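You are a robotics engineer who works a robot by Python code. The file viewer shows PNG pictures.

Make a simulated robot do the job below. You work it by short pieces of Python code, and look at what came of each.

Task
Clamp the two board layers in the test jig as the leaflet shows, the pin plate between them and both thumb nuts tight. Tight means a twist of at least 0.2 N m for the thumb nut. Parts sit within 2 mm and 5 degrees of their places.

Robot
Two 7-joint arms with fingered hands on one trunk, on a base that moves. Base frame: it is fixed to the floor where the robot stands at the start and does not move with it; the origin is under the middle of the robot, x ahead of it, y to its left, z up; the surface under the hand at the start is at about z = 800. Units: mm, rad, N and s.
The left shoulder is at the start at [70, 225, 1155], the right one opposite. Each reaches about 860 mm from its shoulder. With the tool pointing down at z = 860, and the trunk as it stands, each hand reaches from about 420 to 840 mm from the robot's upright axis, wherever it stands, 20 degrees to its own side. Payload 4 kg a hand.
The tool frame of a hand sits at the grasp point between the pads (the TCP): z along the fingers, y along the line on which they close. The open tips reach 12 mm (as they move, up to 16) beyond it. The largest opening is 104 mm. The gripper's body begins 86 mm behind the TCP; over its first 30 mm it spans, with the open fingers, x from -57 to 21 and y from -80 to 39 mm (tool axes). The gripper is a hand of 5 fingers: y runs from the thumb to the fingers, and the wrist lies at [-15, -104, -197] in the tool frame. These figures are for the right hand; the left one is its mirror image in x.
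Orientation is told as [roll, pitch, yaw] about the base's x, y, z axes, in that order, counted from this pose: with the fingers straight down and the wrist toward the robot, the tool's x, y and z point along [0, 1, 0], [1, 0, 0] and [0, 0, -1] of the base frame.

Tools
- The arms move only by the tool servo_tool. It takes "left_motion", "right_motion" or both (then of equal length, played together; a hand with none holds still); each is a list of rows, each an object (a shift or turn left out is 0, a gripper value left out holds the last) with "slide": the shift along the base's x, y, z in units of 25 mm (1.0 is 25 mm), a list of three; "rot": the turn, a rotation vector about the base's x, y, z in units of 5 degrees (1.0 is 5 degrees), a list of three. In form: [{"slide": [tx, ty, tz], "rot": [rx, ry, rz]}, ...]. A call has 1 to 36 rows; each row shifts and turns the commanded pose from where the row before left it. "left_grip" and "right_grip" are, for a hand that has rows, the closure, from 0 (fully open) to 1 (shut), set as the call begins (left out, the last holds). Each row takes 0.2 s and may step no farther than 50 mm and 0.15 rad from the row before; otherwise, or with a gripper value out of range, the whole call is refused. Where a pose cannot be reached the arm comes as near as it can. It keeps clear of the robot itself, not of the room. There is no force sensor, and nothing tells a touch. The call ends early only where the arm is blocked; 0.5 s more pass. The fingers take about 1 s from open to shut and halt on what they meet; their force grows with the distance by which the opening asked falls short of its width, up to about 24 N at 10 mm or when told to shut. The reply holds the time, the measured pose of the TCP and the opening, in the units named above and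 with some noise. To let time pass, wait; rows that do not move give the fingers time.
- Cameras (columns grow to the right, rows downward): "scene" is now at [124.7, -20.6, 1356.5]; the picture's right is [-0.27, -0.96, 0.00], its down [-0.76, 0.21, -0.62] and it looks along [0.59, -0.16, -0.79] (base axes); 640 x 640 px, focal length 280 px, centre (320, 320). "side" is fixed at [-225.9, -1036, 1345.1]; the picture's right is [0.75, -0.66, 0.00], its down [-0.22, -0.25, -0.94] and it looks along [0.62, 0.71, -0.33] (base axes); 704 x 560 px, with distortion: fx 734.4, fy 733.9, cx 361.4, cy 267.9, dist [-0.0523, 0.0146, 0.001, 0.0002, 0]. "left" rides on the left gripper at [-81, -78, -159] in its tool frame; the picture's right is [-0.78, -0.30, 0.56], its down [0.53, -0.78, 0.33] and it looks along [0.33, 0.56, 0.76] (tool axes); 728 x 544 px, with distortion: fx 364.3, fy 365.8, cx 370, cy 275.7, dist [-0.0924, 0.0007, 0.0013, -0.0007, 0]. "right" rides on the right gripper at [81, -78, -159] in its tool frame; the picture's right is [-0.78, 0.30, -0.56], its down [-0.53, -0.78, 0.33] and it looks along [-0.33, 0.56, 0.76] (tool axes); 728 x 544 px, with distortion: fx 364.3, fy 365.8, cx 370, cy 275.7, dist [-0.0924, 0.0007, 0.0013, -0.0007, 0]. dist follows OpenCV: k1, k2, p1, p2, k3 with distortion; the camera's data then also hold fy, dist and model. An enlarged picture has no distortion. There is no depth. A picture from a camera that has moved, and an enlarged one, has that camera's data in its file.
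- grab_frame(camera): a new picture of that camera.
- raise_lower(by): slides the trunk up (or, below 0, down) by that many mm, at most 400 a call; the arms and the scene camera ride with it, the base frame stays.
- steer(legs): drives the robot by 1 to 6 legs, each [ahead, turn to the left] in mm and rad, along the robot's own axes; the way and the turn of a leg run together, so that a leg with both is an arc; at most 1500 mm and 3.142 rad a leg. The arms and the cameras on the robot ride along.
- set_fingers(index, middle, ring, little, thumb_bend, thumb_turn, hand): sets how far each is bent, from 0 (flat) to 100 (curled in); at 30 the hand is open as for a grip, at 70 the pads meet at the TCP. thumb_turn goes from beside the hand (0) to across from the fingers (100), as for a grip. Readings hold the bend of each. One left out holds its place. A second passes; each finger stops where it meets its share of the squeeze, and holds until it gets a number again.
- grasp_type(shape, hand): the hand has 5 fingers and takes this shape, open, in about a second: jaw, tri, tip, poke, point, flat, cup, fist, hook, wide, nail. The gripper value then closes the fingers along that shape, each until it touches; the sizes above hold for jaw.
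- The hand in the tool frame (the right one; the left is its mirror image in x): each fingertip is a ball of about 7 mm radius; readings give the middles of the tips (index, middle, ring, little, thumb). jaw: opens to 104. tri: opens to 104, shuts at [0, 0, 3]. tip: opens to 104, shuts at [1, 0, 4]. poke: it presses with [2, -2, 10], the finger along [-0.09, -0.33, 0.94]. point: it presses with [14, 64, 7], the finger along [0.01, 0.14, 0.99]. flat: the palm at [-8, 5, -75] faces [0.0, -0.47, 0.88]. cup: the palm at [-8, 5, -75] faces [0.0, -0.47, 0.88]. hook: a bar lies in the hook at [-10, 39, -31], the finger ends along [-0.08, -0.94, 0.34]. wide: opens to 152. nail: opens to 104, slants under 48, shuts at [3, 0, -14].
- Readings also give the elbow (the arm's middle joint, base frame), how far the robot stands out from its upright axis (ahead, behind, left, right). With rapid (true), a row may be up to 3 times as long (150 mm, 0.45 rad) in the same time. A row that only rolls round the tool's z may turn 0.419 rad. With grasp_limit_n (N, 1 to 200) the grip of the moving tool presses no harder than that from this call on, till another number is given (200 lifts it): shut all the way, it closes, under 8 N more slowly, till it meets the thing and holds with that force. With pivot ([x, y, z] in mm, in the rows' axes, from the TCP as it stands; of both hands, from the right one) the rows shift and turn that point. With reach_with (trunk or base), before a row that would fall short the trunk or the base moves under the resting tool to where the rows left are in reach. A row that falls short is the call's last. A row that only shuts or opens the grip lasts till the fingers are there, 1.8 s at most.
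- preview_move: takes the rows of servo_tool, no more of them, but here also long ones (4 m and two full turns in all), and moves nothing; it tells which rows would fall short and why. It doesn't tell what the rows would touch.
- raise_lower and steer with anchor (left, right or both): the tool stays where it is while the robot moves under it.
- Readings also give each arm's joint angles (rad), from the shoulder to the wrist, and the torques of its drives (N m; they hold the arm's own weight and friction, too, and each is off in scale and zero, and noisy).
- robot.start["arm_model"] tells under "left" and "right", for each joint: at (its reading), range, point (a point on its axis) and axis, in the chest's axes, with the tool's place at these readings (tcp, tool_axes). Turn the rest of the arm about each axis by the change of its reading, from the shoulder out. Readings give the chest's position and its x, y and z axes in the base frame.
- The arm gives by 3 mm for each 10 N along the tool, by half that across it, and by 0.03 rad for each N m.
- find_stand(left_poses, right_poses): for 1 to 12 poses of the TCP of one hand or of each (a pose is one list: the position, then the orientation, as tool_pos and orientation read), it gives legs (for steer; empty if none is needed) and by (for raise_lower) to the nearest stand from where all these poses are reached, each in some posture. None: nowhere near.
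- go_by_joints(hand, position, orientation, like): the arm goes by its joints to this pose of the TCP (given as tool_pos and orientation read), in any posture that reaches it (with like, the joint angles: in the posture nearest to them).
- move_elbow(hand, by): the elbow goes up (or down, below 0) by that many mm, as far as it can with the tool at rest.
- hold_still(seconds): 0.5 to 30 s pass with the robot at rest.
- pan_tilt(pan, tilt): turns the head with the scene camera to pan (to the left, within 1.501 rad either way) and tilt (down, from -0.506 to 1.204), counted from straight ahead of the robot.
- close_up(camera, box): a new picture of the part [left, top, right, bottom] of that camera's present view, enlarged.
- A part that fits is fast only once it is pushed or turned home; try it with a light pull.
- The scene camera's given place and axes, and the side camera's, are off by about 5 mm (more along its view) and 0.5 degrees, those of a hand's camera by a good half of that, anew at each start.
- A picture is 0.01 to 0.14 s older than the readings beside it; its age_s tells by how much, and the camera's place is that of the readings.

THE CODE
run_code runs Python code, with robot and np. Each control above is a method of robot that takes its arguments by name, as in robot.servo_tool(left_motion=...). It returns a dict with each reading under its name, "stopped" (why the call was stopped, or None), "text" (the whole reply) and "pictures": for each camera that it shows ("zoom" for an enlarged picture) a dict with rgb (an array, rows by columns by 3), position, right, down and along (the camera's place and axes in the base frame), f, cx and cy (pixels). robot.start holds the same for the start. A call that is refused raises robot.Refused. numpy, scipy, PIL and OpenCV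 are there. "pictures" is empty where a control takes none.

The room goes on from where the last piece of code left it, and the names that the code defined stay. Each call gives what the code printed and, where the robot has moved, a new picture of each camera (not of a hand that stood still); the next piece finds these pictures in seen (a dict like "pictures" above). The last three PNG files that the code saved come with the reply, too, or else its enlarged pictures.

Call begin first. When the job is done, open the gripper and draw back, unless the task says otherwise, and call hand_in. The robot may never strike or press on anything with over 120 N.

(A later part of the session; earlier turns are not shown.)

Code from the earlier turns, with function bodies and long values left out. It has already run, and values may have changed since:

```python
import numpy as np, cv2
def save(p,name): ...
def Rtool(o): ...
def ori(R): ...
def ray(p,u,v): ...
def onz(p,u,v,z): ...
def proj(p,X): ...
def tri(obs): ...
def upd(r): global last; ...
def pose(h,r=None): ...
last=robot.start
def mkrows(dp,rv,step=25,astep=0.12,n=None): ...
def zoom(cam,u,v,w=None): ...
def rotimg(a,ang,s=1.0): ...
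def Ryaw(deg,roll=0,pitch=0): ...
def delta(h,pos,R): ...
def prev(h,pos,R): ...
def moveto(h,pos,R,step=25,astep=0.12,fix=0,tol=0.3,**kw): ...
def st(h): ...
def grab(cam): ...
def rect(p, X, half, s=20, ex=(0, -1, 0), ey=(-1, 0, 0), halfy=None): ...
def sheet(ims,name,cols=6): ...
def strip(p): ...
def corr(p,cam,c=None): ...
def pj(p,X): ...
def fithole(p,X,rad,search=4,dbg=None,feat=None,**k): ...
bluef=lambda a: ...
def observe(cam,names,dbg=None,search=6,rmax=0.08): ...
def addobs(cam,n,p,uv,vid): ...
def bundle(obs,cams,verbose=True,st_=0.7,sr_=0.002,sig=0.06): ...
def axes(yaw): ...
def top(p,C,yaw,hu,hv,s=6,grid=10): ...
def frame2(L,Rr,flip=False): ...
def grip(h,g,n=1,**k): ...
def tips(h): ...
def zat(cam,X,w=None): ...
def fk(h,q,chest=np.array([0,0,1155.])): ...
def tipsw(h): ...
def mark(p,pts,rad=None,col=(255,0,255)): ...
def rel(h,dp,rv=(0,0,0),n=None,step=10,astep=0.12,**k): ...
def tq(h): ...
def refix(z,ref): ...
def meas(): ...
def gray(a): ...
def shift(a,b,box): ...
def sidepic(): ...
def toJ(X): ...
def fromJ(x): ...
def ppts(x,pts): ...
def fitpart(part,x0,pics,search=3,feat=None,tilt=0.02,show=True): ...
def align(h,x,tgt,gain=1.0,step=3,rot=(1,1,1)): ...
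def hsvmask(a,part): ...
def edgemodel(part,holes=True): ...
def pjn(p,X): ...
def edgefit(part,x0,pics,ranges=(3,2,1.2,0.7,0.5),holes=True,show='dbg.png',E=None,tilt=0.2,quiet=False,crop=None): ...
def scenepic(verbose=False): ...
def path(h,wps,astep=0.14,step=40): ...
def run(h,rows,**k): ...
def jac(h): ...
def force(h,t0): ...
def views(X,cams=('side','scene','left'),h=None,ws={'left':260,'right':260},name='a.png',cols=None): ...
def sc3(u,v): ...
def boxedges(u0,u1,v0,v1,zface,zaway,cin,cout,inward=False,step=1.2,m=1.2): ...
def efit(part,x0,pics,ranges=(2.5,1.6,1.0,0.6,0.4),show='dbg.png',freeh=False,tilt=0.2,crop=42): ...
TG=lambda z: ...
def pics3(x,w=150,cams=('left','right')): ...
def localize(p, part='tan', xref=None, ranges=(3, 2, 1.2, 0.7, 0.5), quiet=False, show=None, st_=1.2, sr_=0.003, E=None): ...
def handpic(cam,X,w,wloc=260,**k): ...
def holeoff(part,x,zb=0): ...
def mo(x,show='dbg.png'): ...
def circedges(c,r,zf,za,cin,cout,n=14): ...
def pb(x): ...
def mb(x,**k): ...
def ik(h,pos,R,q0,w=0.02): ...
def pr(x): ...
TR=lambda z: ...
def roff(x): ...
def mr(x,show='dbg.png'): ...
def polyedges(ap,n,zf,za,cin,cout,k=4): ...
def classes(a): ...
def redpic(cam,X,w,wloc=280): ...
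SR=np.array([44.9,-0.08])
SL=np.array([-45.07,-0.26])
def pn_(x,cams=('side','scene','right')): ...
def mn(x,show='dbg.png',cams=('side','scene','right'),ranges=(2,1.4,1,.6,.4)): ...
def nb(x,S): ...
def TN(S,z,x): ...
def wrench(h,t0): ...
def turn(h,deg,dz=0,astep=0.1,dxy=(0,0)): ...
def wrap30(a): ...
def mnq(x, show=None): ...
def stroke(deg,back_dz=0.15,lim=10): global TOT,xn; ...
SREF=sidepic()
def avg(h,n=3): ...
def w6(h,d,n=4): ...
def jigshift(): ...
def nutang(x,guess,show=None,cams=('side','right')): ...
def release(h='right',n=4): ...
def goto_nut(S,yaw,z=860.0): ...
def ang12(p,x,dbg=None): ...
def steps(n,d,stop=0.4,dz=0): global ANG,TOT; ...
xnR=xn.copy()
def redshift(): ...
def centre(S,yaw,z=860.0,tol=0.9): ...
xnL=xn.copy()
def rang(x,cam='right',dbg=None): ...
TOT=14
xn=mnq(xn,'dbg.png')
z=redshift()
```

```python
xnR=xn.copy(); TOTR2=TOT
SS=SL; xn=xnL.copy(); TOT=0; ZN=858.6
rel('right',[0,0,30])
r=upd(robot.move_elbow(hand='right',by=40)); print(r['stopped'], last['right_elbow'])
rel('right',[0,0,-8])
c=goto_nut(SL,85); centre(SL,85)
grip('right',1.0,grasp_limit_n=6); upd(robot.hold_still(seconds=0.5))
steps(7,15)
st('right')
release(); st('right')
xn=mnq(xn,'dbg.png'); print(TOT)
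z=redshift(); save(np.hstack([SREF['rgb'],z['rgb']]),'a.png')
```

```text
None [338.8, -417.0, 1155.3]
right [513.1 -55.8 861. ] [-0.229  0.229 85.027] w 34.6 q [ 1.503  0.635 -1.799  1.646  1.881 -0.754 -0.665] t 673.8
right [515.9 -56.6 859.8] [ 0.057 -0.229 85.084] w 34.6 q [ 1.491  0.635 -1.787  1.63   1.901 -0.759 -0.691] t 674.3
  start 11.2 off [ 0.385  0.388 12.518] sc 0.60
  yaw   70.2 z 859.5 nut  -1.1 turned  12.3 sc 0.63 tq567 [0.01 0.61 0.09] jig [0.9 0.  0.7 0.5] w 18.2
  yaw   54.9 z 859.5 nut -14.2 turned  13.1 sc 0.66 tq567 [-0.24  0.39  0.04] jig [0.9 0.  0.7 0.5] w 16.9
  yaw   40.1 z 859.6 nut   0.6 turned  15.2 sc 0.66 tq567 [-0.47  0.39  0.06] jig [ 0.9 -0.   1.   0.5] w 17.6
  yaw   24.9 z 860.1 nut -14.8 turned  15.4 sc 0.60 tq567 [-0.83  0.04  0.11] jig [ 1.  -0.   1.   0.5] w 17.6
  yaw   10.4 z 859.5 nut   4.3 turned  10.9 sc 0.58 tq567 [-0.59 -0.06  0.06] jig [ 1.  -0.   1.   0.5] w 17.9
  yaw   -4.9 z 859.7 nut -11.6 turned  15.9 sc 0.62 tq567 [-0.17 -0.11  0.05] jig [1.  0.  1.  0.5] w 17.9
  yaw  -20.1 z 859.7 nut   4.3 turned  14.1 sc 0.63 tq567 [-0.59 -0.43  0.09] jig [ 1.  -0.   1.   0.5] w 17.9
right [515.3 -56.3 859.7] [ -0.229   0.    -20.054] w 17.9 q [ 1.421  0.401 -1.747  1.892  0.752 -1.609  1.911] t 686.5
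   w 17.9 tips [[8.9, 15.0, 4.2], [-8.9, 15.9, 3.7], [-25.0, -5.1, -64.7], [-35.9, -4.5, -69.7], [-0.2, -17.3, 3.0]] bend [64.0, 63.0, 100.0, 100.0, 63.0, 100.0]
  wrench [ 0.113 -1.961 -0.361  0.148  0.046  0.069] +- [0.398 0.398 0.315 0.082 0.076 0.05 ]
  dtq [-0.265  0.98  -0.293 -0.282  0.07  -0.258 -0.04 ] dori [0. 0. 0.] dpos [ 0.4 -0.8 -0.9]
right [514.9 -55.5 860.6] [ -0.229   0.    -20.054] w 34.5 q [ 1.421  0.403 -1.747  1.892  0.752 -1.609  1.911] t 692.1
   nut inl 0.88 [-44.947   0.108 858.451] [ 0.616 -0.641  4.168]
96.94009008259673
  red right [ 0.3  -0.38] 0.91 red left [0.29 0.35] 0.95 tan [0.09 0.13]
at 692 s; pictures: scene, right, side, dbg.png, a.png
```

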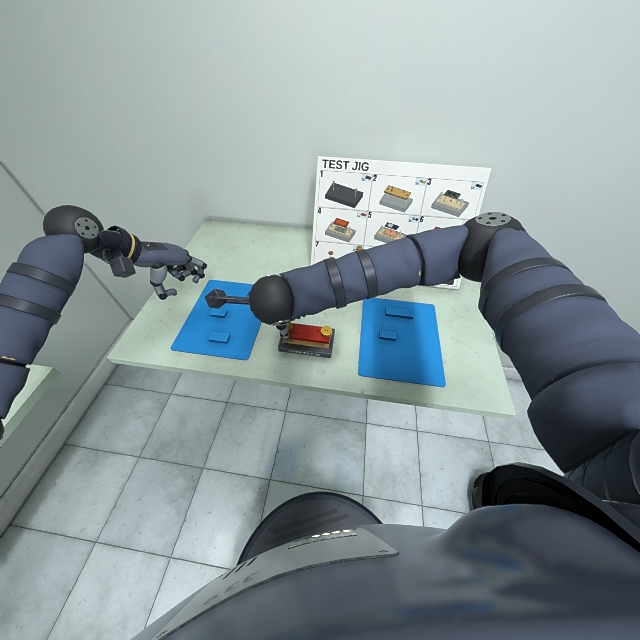

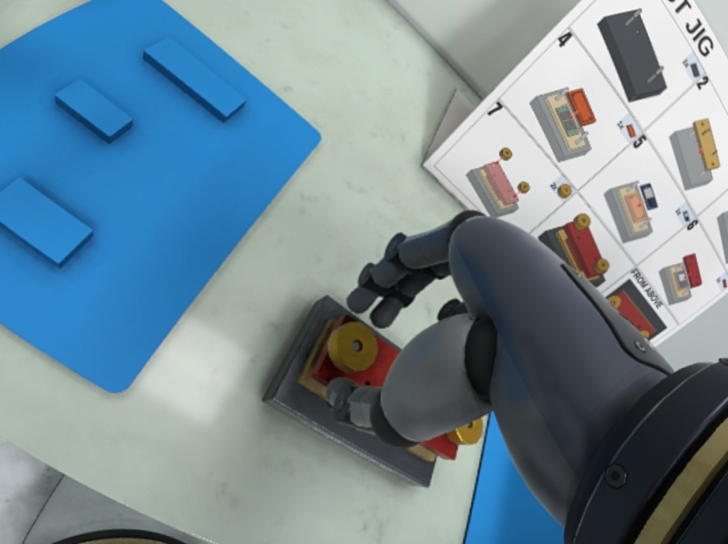

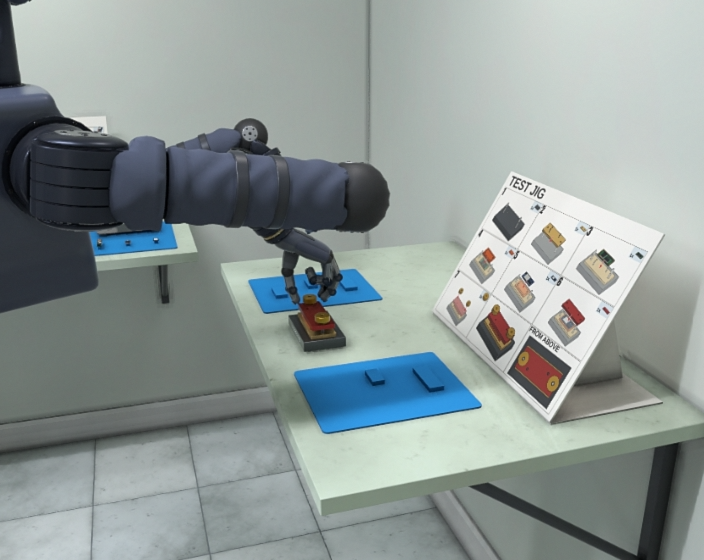

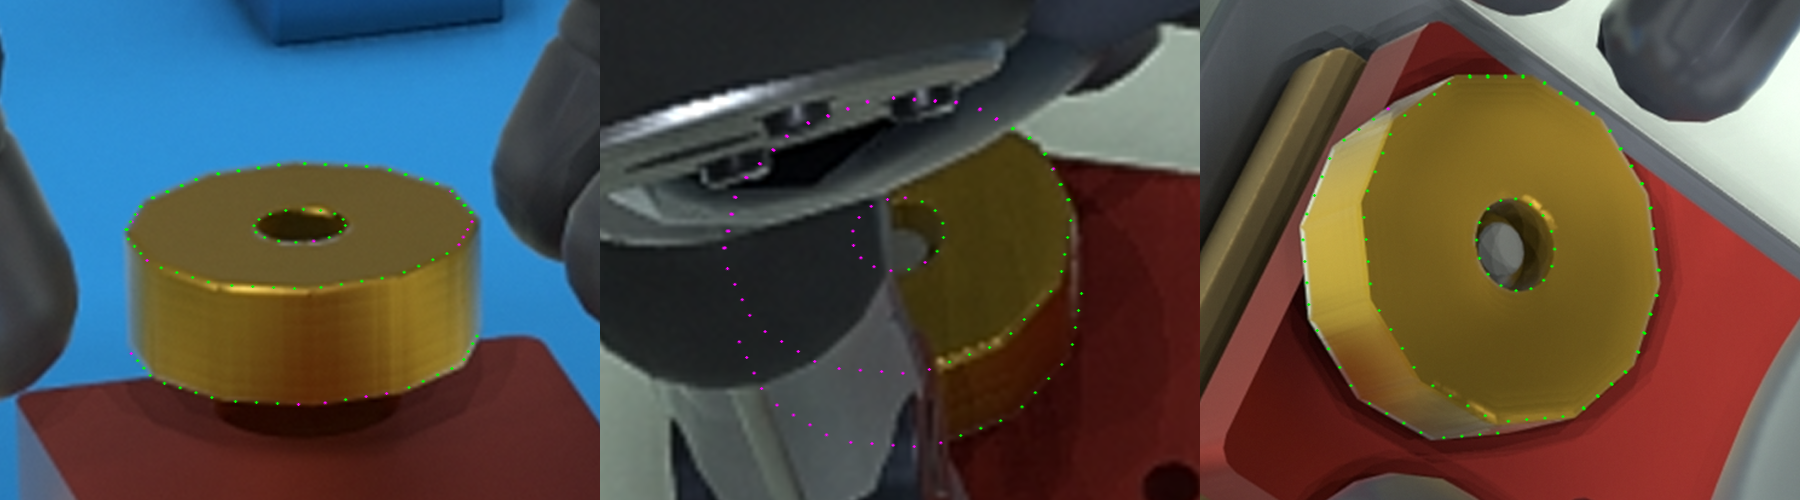

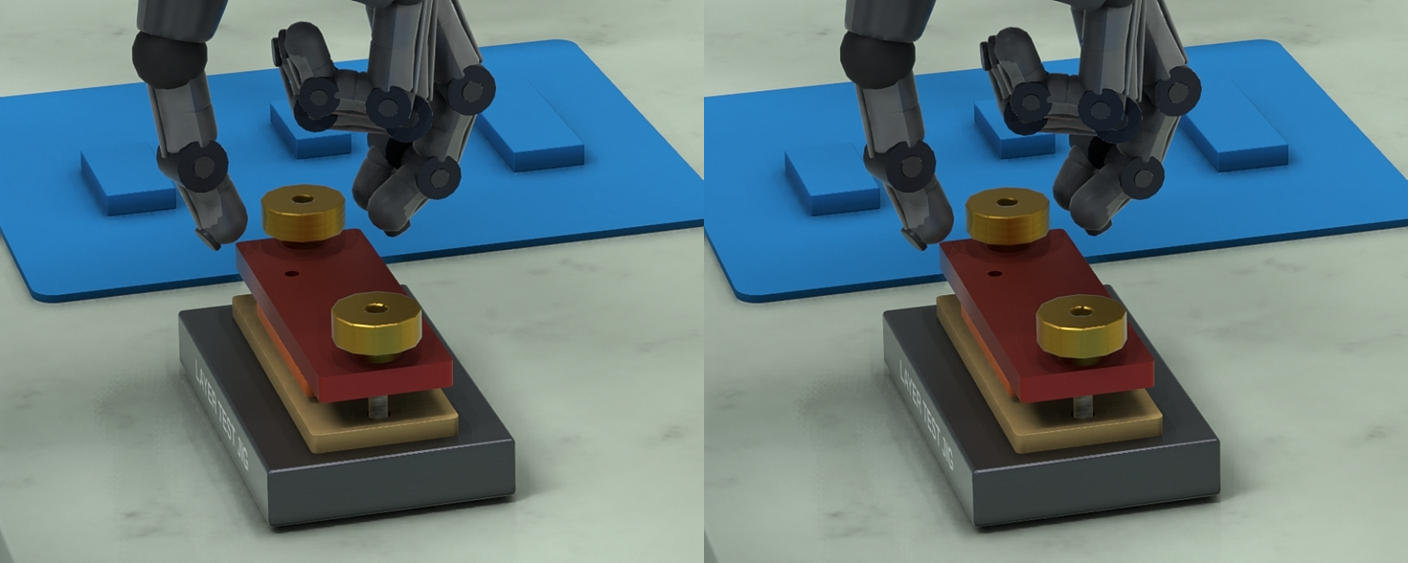

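```python
ZN=858.3; TOT=0
centre(SL,100,z=859.5)
grip('right',1.0,grasp_limit_n=6); upd(robot.hold_still(seconds=0.5))
steps(8,15)
st('right')
release(); st('right')
xn=mnq(xn,'dbg.png'); print(TOT)
z=redshift(); save(np.hstack([SREF['rgb'],z['rgb']]),'a.png')
```

```text
right [515.2 -56.2 859.3] [  0.115  -0.286 100.038] w 34.5 q [ 1.456  0.574 -1.742  1.497  2.063 -0.932 -1.059] t 695.7
  start 3.7 off [ 0.333  0.426 12.535] sc 0.67
  yaw   85.1 z 858.6 nut  -9.6 turned  13.3 sc 0.64 tq567 [0.32 0.32 0.14] jig [0.9 0.  0.7 0.5] w 18.4
  yaw   70.2 z 858.9 nut   5.5 turned  14.9 sc 0.64 tq567 [0.1  0.76 0.13] jig [0.9 0.  0.7 0.5] w 18.2
  yaw   55.0 z 858.7 nut  -9.8 turned  15.3 sc 0.64 tq567 [-0.21  0.57  0.11] jig [0.9 0.  0.7 0.5] w 18.2
  yaw   39.8 z 858.3 nut   8.2 turned  12.0 sc 0.66 tq567 [-0.55  0.52  0.14] jig [ 1.  -0.   1.   0.5] w 18.7
  yaw   25.1 z 858.3 nut  -1.4 turned   9.6 sc 0.61 tq567 [-0.52  0.35  0.13] jig [ 1.  -0.   1.   0.5] w 17.5
  yaw   10.4 z 858.8 nut  14.6 turned  14.0 sc 0.56 tq567 [-0.62  0.36  0.17] jig [ 1.  -0.   1.   0.5] w 16.5
  yaw   -4.6 z 858.3 nut  -1.7 turned  16.3 sc 0.65 tq567 [-0.74 -0.07  0.13] jig [ 1.  -0.   0.7  0.5] w 19.2
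  yaw  -19.9 z 860.1 nut  13.6 turned  14.7 sc 0.61 tq567 [-0.69 -0.28  0.18] jig [ 1.  -0.   1.   0.5] w 19.2
right [514.1 -56.2 860.1] [  0.229  -0.229 -19.939] w 19.2 q [ 1.473  0.398 -1.806  1.902  0.777 -1.567  1.958] t 710.0
   w 19.2 tips [[8.5, 15.9, 3.9], [-8.4, 15.7, 3.8], [-24.5, -4.6, -64.2], [-36.0, -6.1, -68.9], [-0.6, -16.8, 2.9]] bend [63.0, 63.0, 100.0, 100.0, 63.0, 100.0]
  wrench [-0.286 -0.235  0.274  0.011 -0.101 -0.026] +- [0.397 0.4   0.32  0.082 0.076 0.051]
  dtq [-0.103  0.14   0.28   0.062 -0.067 -0.078  0.035] dori [-0.115 -0.115  0.115] dpos [-0.1   -0.025  0.   ]
right [514.2 -56.3 860.1] [  0.344  -0.115 -20.054] w 34.6 q [ 1.473  0.398 -1.806  1.902  0.777 -1.567  1.958] t 715.5
   nut inl 0.94 [-44.948   0.394 858.128] [ 0.083 -0.395 12.547]
110.15031259828213
  red right [-0.45 -0.55] 0.9 red left [-0.23  1.17] 0.88 tan [-0.    0.21]
at 716 s; pictures: scene, side, dbg.png, a.png
```

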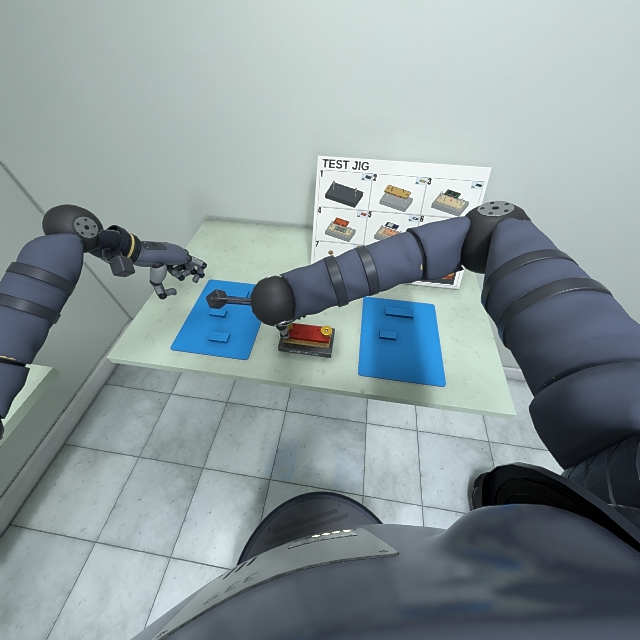

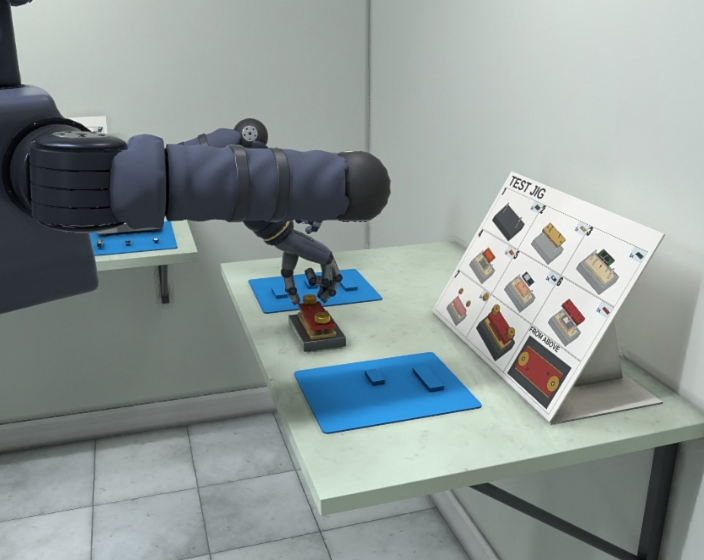

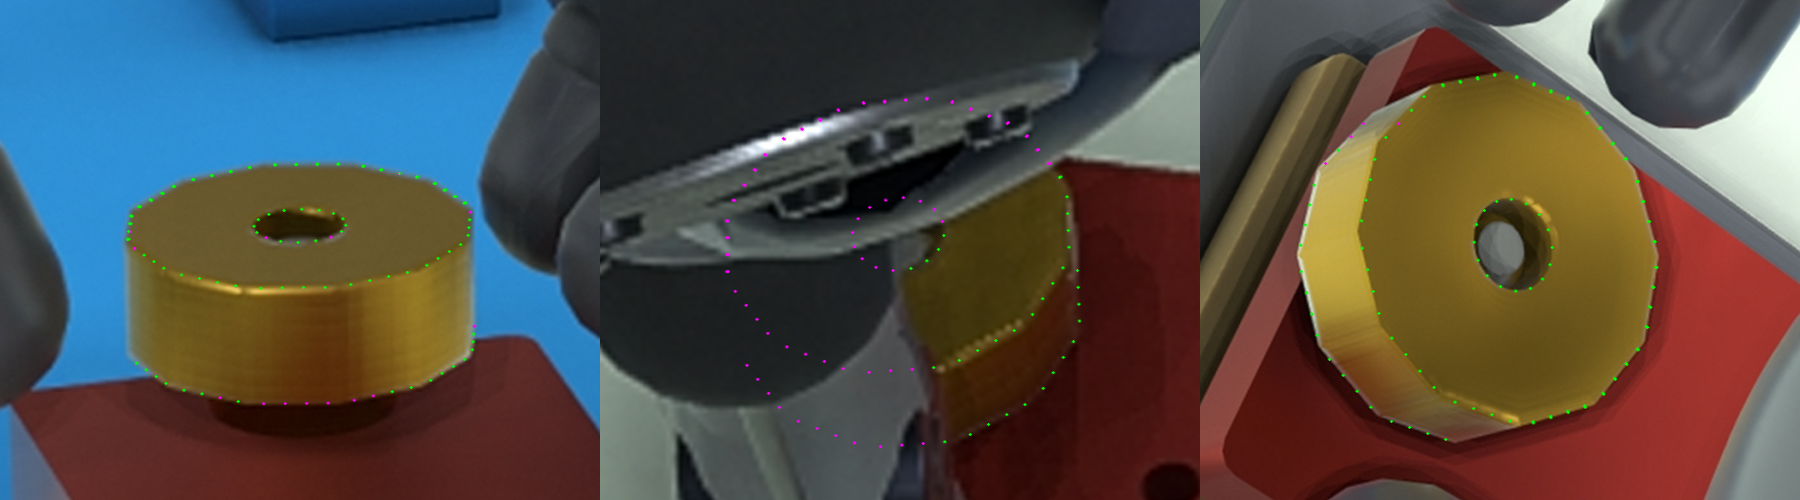

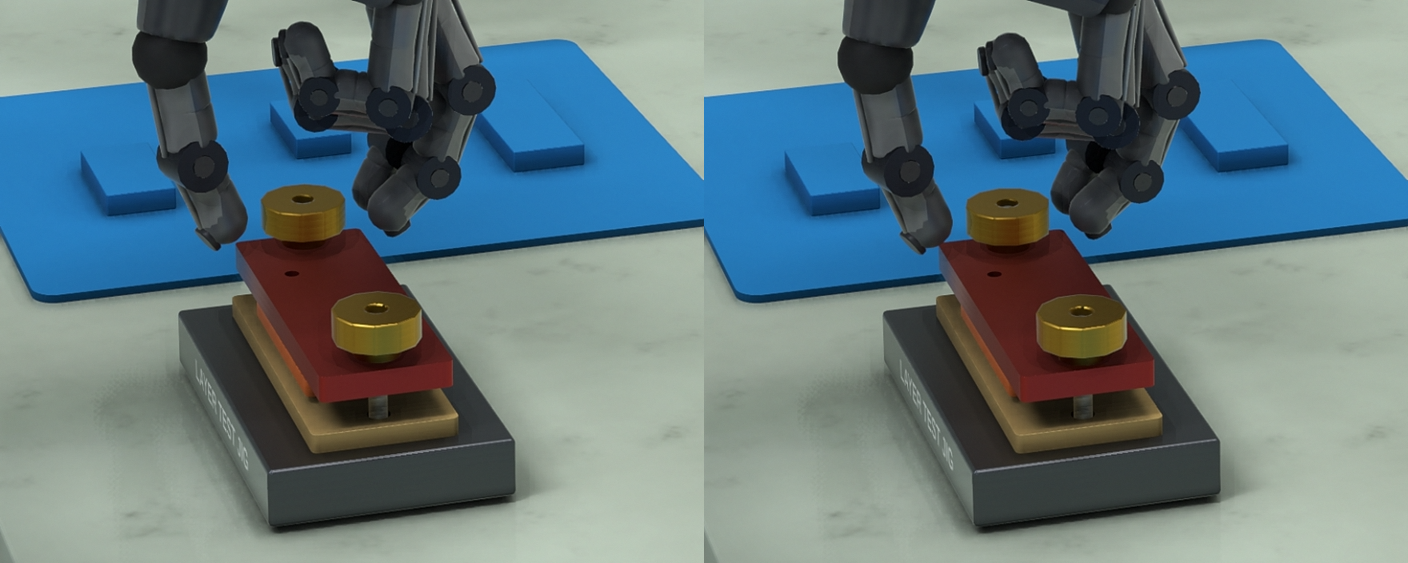

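```python
xnL=xn.copy()
SS=SR; xn=xnR.copy(); TOT=0; ZN=858.3
c=goto_nut(SR,100,z=859.5); centre(SR,100,z=859.5)
grip('right',1.0,grasp_limit_n=6); upd(robot.hold_still(seconds=0.5))
steps(8,15)
st('right')
release(); st('right')
xn=mnq(xn,'dbg.png'); print(TOT)
z=redshift(); save(np.hstack([SREF['rgb'],z['rgb']]),'a.png')
```

```text
right [ 478.2 -137.1  858.3] [  0.286   0.286 100.325] w 34.6 q [ 1.501  0.833 -1.778  1.696  2.084 -0.962 -1.129] t 721.1
right [ 479.7 -137.3  859.2] [-0.057 -0.229 99.637] w 34.6 q [ 1.497  0.836 -1.775  1.7    2.084 -0.953 -1.124] t 722.0
  start -3.7 off [-0.4    2.984 12.346] sc 0.38
  yaw   85.0 z 859.2 nut  -7.4 turned   3.7 sc 0.59 tq567 [0.2  0.49 0.1 ] jig [ 0.9 -0.   0.8  0.4] w 18.8
right [ 479.3 -137.5  859.2] [-0.344 -0.229 85.027] w 18.8 q [ 1.552  0.894 -1.857  1.815  1.951 -0.763 -0.806] t 725.6
   w 17.9 tips [[9.6, 13.5, 3.5], [-8.9, 16.2, 3.0], [-25.5, -4.9, -63.7], [-36.8, -5.9, -68.0], [-0.8, -17.9, 3.2]] bend [64.0, 64.0, 100.0, 100.0, 62.0, 100.0]
  wrench [ 0.696 -0.983 -0.08   0.075  0.098  0.018] +- [0.478 0.295 0.291 0.068 0.097 0.059]
  dtq [ 0.09   0.438 -0.113 -0.525 -0.082 -0.035  0.007] dori [0. 0. 0.] dpos [-0.1   0.2   0.15]
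right [ 479.4 -137.7  859.1] [-0.344 -0.229 85.027] w 35.8 q [ 1.552  0.894 -1.857  1.815  1.951 -0.761 -0.806] t 731.2
   nut inl 0.94 [ 45.088   0.425 858.435] [ 1.394 -0.954 -9.439]
3.689502361239885
  red right [0. 0.] 0.0 red left [-1.71 -0.06] 0.64 tan [-0.15  0.31]
at 731 s; pictures: scene, right, side, dbg.png, a.png
```

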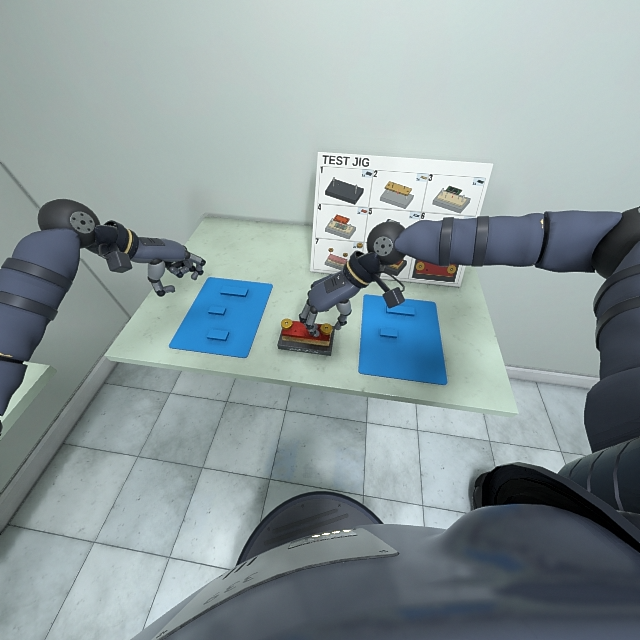

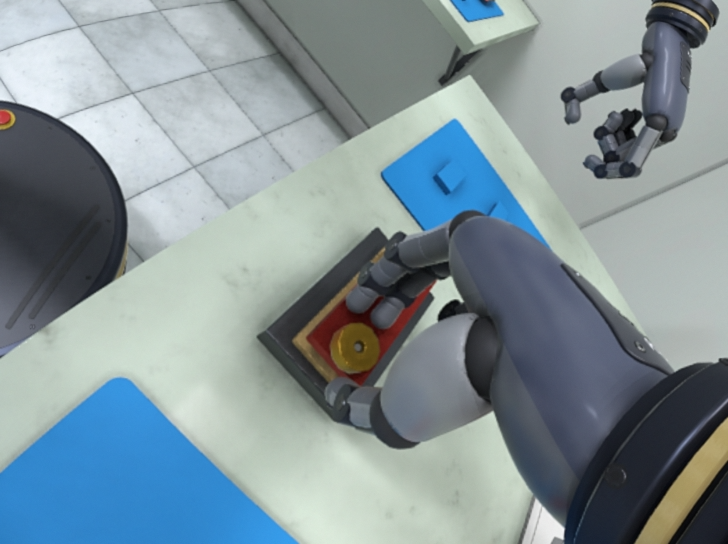

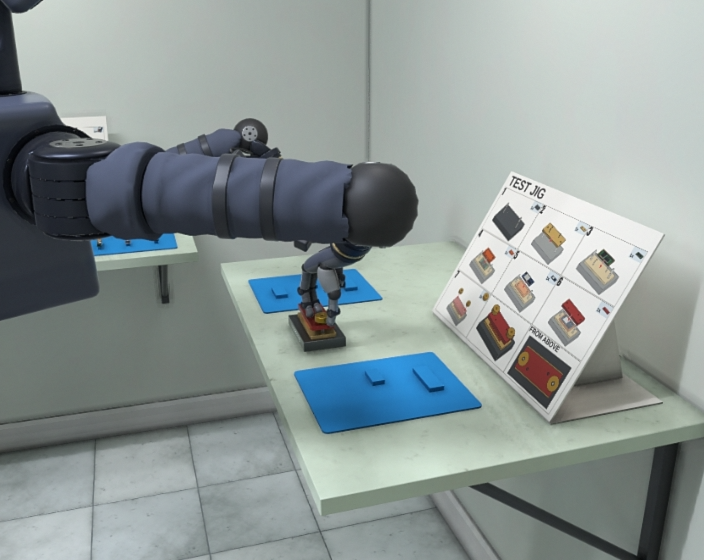

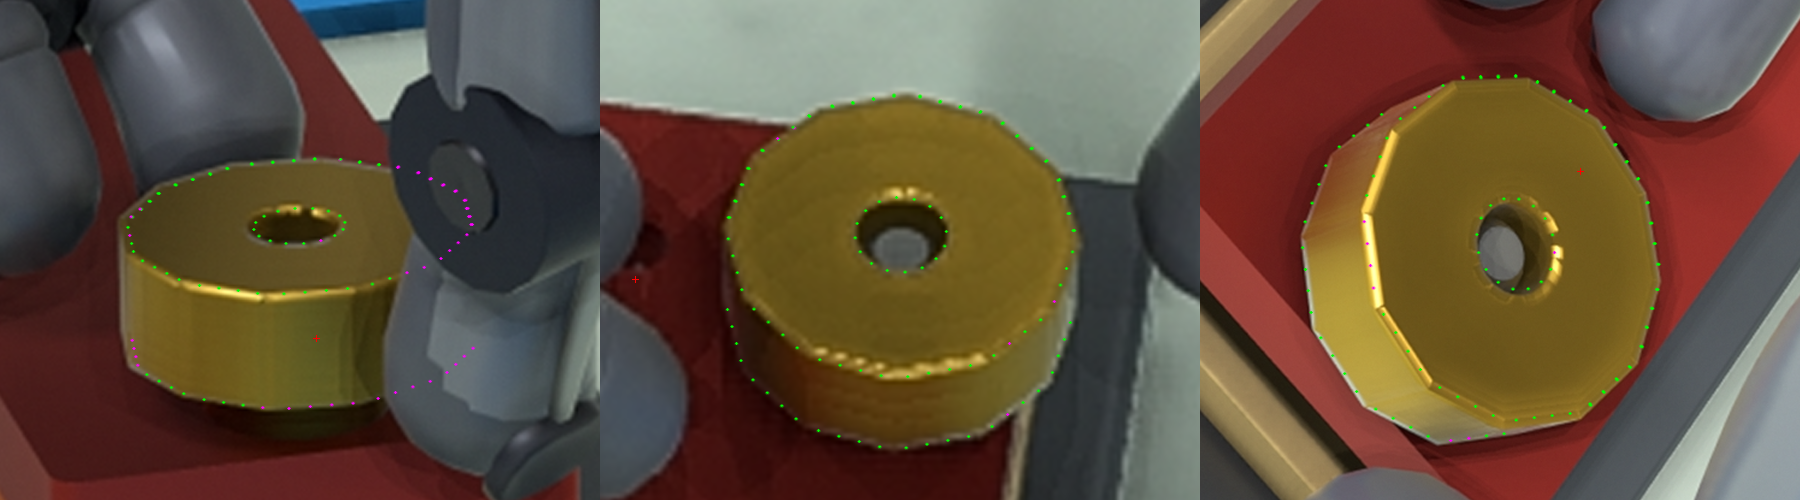

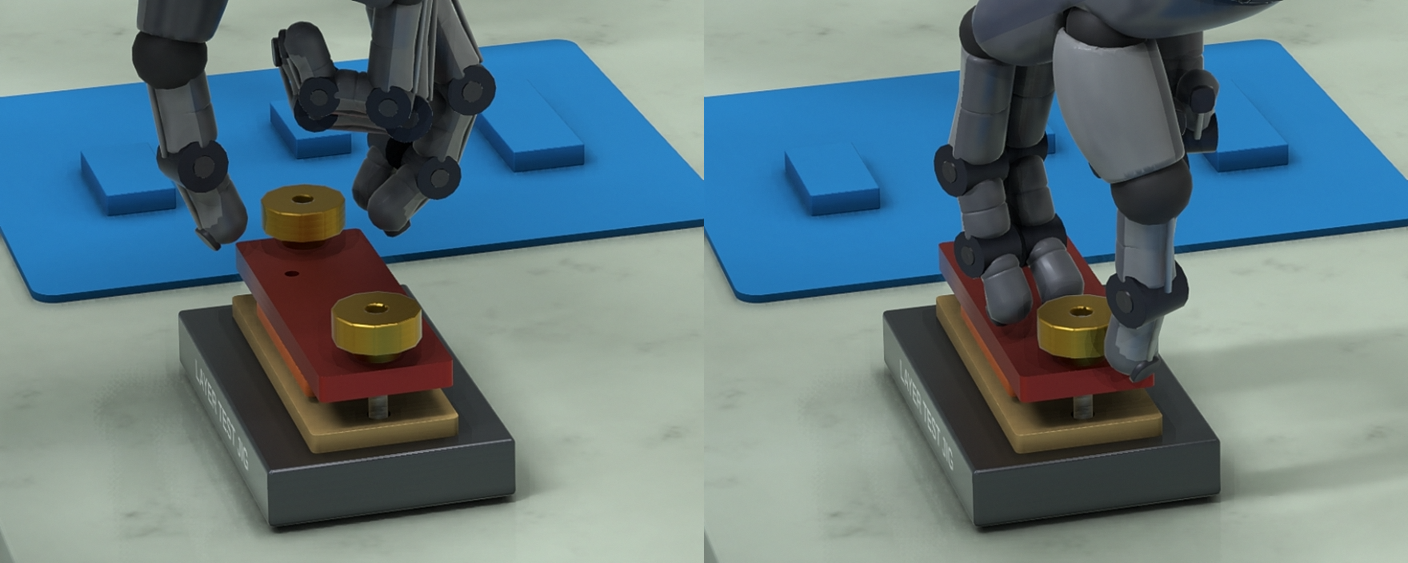

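```python
TOT=12.6
grip('right',1.0,grasp_limit_n=6); upd(robot.hold_still(seconds=0.5))
steps(7,15)
st('right')
release(); st('right')
xn=mnq(xn,'dbg.png'); print(TOT)
z=redshift(); save(np.hstack([SREF['rgb'],z['rgb']]),'a.png')
```

```text
start -10.5 off [ 0.441  0.72  12.551] sc 0.59
  yaw   70.4 z 859.2 nut   9.5 turned  10.0 sc 0.62 tq567 [-0.1   0.87  0.12] jig [0.9 0.2 0.8 0.4] w 19.4
  yaw   55.1 z 859.5 nut  -5.4 turned  14.9 sc 0.62 tq567 [-0.24  0.89  0.06] jig [1.  0.  0.8 0.4] w 19.4
  yaw   39.9 z 859.4 nut  13.7 turned  10.9 sc 0.64 tq567 [-0.49  0.46  0.06] jig [1.  0.1 0.8 0.4] w 18.6
  yaw   25.1 z 859.4 nut  -0.7 turned  14.4 sc 0.63 tq567 [-0.54  0.39  0.13] jig [0.9 0.2 0.8 0.4] w 18.6
  yaw    9.7 z 858.9 nut  14.6 turned  14.7 sc 0.60 tq567 [-0.77  0.14  0.18] jig [0.9 0.2 0.8 0.3] w 18.5
  yaw   -4.9 z 858.8 nut   1.4 turned  13.2 sc 0.63 tq567 [-0.89  0.11  0.11] jig [1.  0.2 0.8 0.4] w 20.2
  yaw  -19.9 z 859.3 nut  -4.5 turned   5.9 sc 0.56 tq567 [-1.09  0.21  0.2 ] jig [1.  0.2 0.8 0.4] w 17.1
right [ 478.1 -138.4  859.3] [ -0.573  -0.344 -19.939] w 17.1 q [ 1.396  0.682 -1.744  2.147  0.681 -1.614  1.881] t 743.6
   w 15.6 tips [[8.7, 16.3, 4.0], [-8.9, 13.9, 3.6], [-26.0, -3.3, -66.5], [-36.9, -4.8, -70.4], [-0.8, -17.0, 3.3]] bend [63.0, 65.0, 100.0, 100.0, 64.0, 100.0]
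  wrench [1.726 1.909 1.952 0.053 0.138 0.004] +- [0.401 0.399 0.342 0.082 0.078 0.05 ]
  dtq [ 1.107 -0.73   1.415 -0.018 -0.405  0.44   0.107] dori [0. 0. 0.] dpos [-0.4   -1.175  2.1  ]
right [ 479.  -137.8  859.2] [ -0.573  -0.344 -19.939] w 37.3 q [ 1.396  0.681 -1.744  2.143  0.681 -1.613  1.881] t 749.4
   nut inl 0.84 [ 45.005   0.676 858.249] [ 0.874 -0.193 -4.475]
96.57963672895974
  red right [0. 0.] 0.0 red left [0. 0.] 0.0 tan [-0.05  0.45]
at 749 s; pictures: scene, right, side, dbg.png, a.png
```

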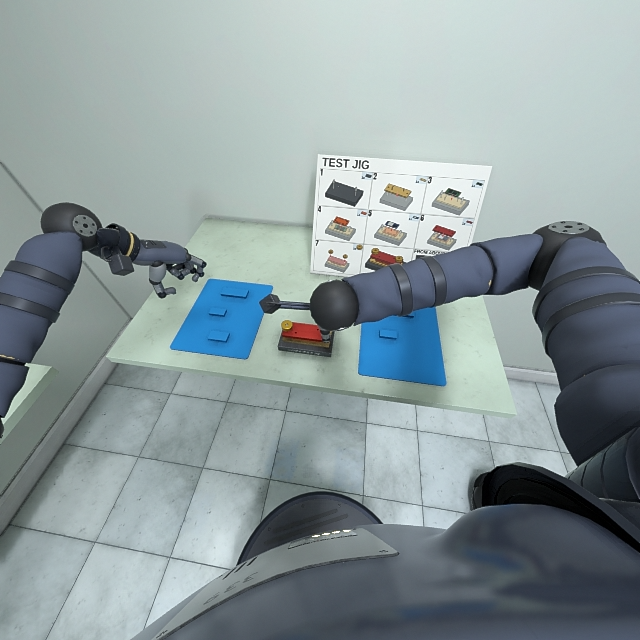

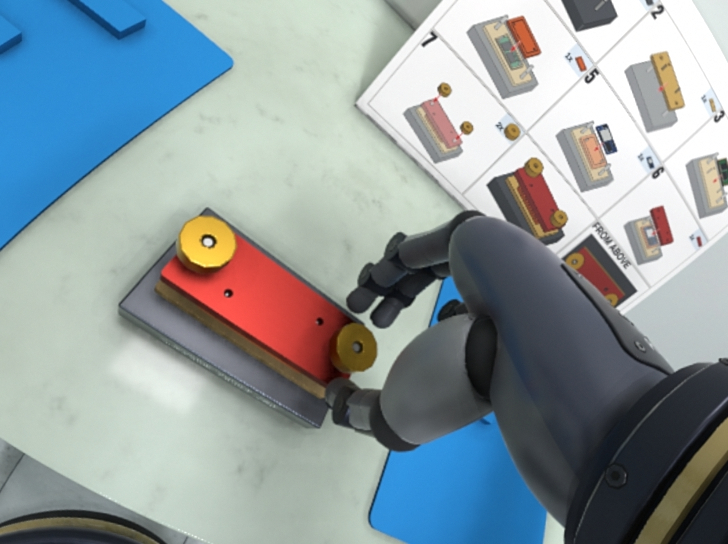

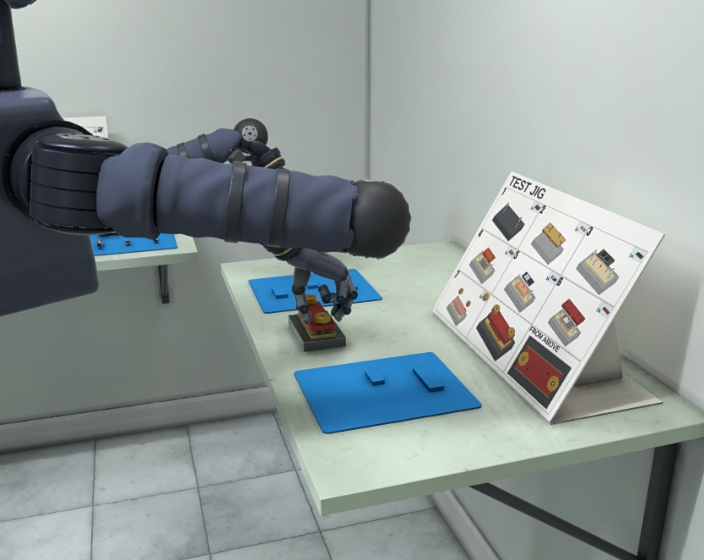

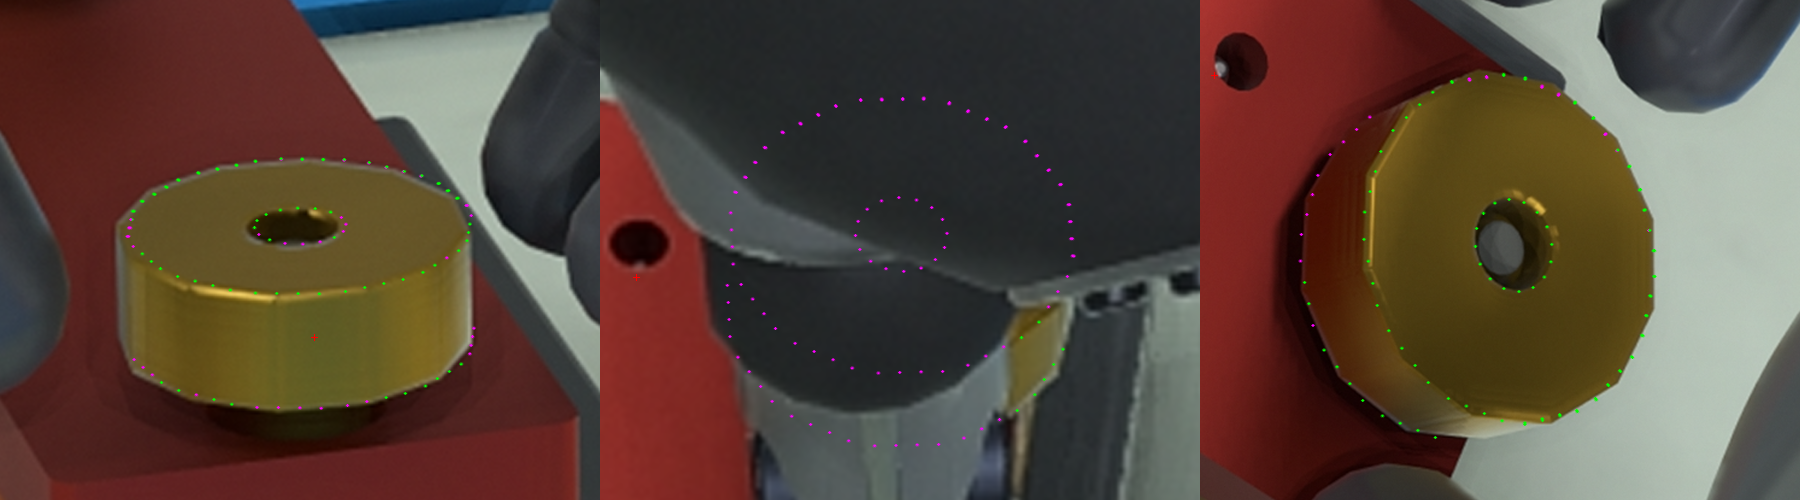

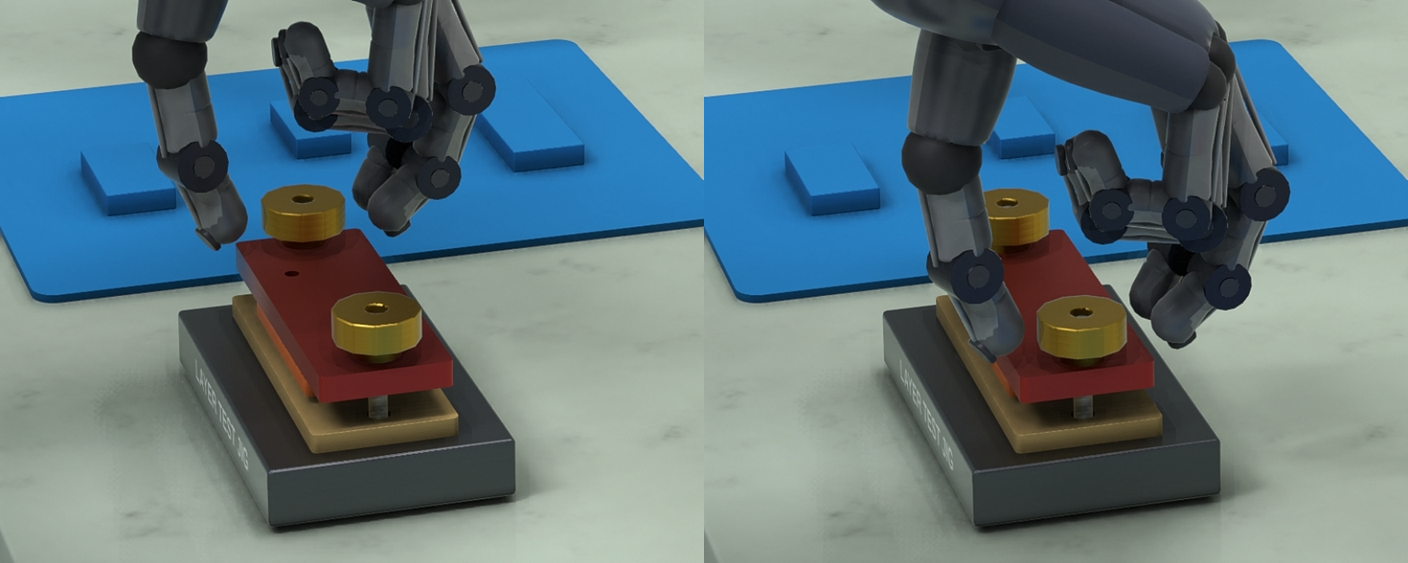

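```python
TOT=0; ZN=858.2
centre(SR,40,z=859.0)
grip('right',1.0,grasp_limit_n=12); upd(robot.hold_still(seconds=0.5))
steps(6,10,stop=0.25)
st('right')
release(n=8); st('right')
print(rang(np.array([SS[0],SS[1],ZN]))); print(TOT)
z=redshift(); save(np.hstack([SREF['rgb'],z['rgb']]),'a.png')
```

```text
right [ 479.9 -138.3  858.9] [ 0.229  0.344 40.107] w 37.3 q [ 1.58   0.946 -1.923  2.094  0.979 -0.73   0.714] t 751.5
  start -6.3 off [ 0.031  0.679 12.55 ] sc 0.59
  yaw   30.0 z 859.6 nut -10.8 turned   4.4 sc 0.59 tq567 [-0.29  0.54  0.13] jig [0.9 0.1 0.8 0.4] w 18.3
  yaw   19.9 z 859.6 nut   4.3 turned  14.9 sc 0.57 tq567 [-0.41  0.38  0.13] jig [0.9 0.2 0.8 0.4] w 19.0
  yaw    9.9 z 859.5 nut  -2.4 turned   6.7 sc 0.55 tq567 [-0.7   0.17  0.11] jig [0.9 0.2 0.8 0.3] w 18.6
  yaw    0.0 z 858.8 nut  -7.6 turned   5.2 sc 0.58 tq567 [-0.24  0.32  0.14] jig [0.9 0.2 0.8 0.4] w 17.1
  yaw   -9.8 z 858.8 nut  14.3 turned   8.1 sc 0.53 tq567 [-0.93  0.24  0.24] jig [0.9 0.2 0.8 0.4] w 18.3
  yaw  -20.1 z 858.5 nut   3.9 turned  10.4 sc 0.54 tq567 [-0.42 -0.11  0.14] jig [0.9 0.2 0.8 0.4] w 18.1
right [ 479.3 -137.6  858.5] [  0.573  -0.115 -20.054] w 18.1 q [ 1.426  0.693 -1.758  2.161  0.698 -1.593  1.899] t 762.5
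   w 18.1 tips [[9.2, 16.7, 3.7], [-9.2, 14.3, 3.9], [-24.9, -3.3, -66.8], [-36.5, -4.8, -70.8], [-0.4, -17.3, 2.2]] bend [63.0, 65.0, 100.0, 100.0, 62.0, 100.0]
  wrench [-1.706  1.348 -1.011 -0.111 -0.103 -0.093] +- [0.326 0.331 0.267 0.068 0.065 0.041]
  dtq [-0.89  -0.653 -0.379  0.626  0.34   0.161  0.021] dori [ 0.014 -0.115  0.   ] dpos [ 0.3    0.4   -0.525]
right [ 479. -138.  859.] [  0.458   0.    -20.054] w 34.8 q [ 1.426  0.693 -1.758  2.161  0.7   -1.595  1.899] t 772.1
(np.float64(1.641928226981178), array([ 0.018,  0.84 , 12.538]), np.float64(0.6909715399980734))
49.769909542856404
  red right [-3.05 -5.72] 0.7 red left [0. 0.] 0.0 tan [-0.16  0.49]
at 772 s; pictures: scene, side, a.png
```

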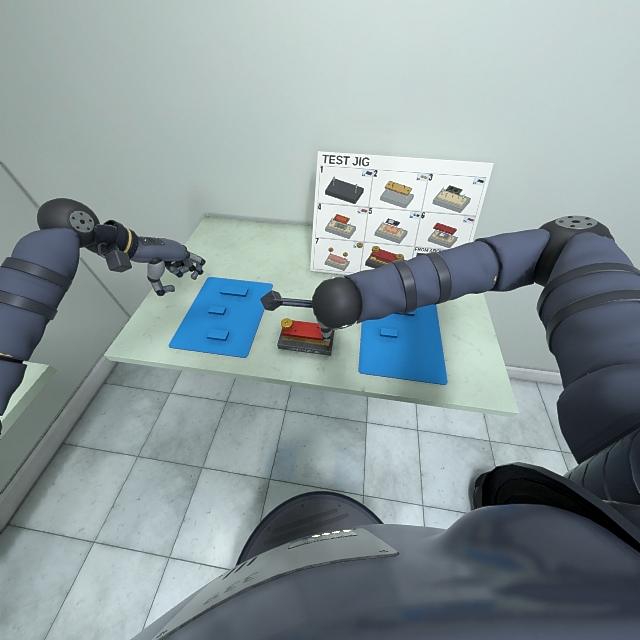

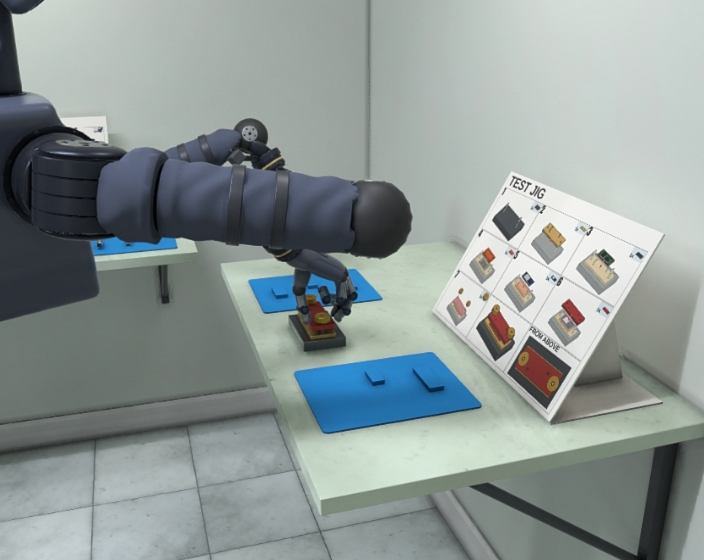

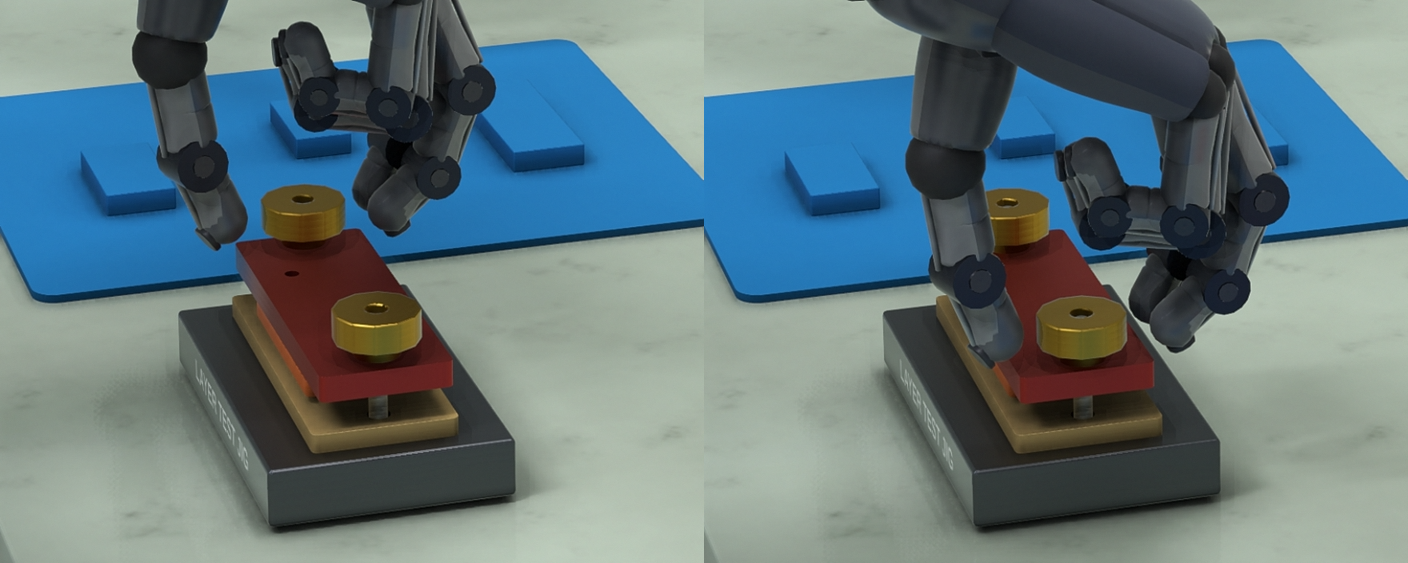

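```python
SS=SL; TOT=0; ZN=858.0
c=goto_nut(SL,70,z=859.0); centre(SL,70,z=859.0)
grip('right',1.0,grasp_limit_n=12); upd(robot.hold_still(seconds=0.5))
steps(9,10,stop=0.25)
st('right')
release(n=8); st('right')
print(rang(np.array([SS[0],SS[1],ZN]))); print(TOT)
xn=mnq(np.r_[SL[0],SL[1],858.0,0,0,np.radians(ANG)],'dbg.png')
z=redshift(); save(np.hstack([SREF['rgb'],z['rgb']]),'a.png')
```

```text
right [513.9 -55.7 857.9] [-0.057  0.057 69.901] w 34.9 q [ 1.518  0.674 -1.819  1.756  1.588 -0.665 -0.187] t 777.2
right [515.5 -56.  859.2] [-0.057 -0.057 69.901] w 34.9 q [ 1.517  0.674 -1.817  1.758  1.587 -0.665 -0.185] t 778.7
  start 13.4 off [ 0.184  0.6   12.568] sc 0.65
  yaw   60.2 z 859.0 nut   8.4 turned   5.0 sc 0.60 tq567 [-0.17  0.71  0.14] jig [0.9 0.  0.7 0.5] w 18.0
  yaw   50.2 z 858.9 nut  -0.3 turned   8.7 sc 0.57 tq567 [-0.3   0.31  0.11] jig [ 0.9 -0.   0.7  0.4] w 17.7
  yaw   40.2 z 858.3 nut  -9.3 turned   9.0 sc 0.57 tq567 [-0.36 -0.11  0.08] jig [ 0.9 -0.   1.   0.5] w 18.9
  yaw   30.3 z 858.5 nut  13.2 turned   7.5 sc 0.56 tq567 [-0.52 -0.25  0.05] jig [ 0.9 -0.   0.8  0.5] w 18.9
  yaw   20.3 z 858.4 nut   3.6 turned   9.6 sc 0.57 tq567 [-0.62 -0.53  0.03] jig [0.9 0.  0.8 0.5] w 19.0
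  yaw   10.3 z 859.4 nut  -0.8 turned   4.4 sc 0.51 tq567 [-0.69 -0.62 -0.01] jig [0.9 0.  0.8 0.5] w 18.8
  yaw    0.2 z 859.1 nut -12.3 turned  11.5 sc 0.50 tq567 [-0.26 -0.97 -0.01] jig [0.9 0.  0.8 0.5] w 19.1
  yaw   -9.9 z 859.4 nut   5.5 turned  12.2 sc 0.56 tq567 [-0.34 -1.35 -0.02] jig [1.  0.  0.8 0.5] w 18.0
  yaw  -19.8 z 859.4 nut  -2.7 turned   8.1 sc 0.54 tq567 [-0.28 -1.2   0.02] jig [1.  0.  0.8 0.5] w 18.7
right [514.9 -55.4 859.4] [  0.344   0.344 -19.824] w 18.7 q [ 1.414  0.415 -1.696  1.909  0.759 -1.634  1.885] t 792.6
   w 19.0 tips [[9.1, 15.0, 2.5], [-9.2, 16.0, 2.5], [-24.7, -3.9, -65.5], [-36.6, -4.9, -71.1], [-0.5, -17.6, 3.2]] bend [64.0, 64.0, 100.0, 100.0, 63.0, 100.0]
  wrench [-3.661 -5.483  1.934  0.343 -0.177  0.179] +- [0.325 0.33  0.24  0.068 0.064 0.041]
  dtq [-0.031  1.87  -0.654  0.528  0.36  -0.889 -0.14 ] dori [ 0.057 -0.229 -0.143] dpos [0.675 1.55  1.212]
right [514.2 -56.9 858.2] [  0.172   0.573 -19.71 ] w 35.8 q [ 1.414  0.419 -1.696  1.913  0.761 -1.637  1.883] t 802.3
(np.float64(-3.384171725255921), array([ 0.195,  0.73 , 12.595]), np.float64(0.6846262312147066))
76.03768538483837
   nut inl 0.94 [-44.792   0.343 858.027] [ 0.459 -0.662 -4.212]
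  red right [ 0.18 -0.11] 0.9 red left [-1.61  0.87] 0.96 tan [-0.2  0.4]
at 802 s; pictures: scene, right, side, dbg.png, a.png
```

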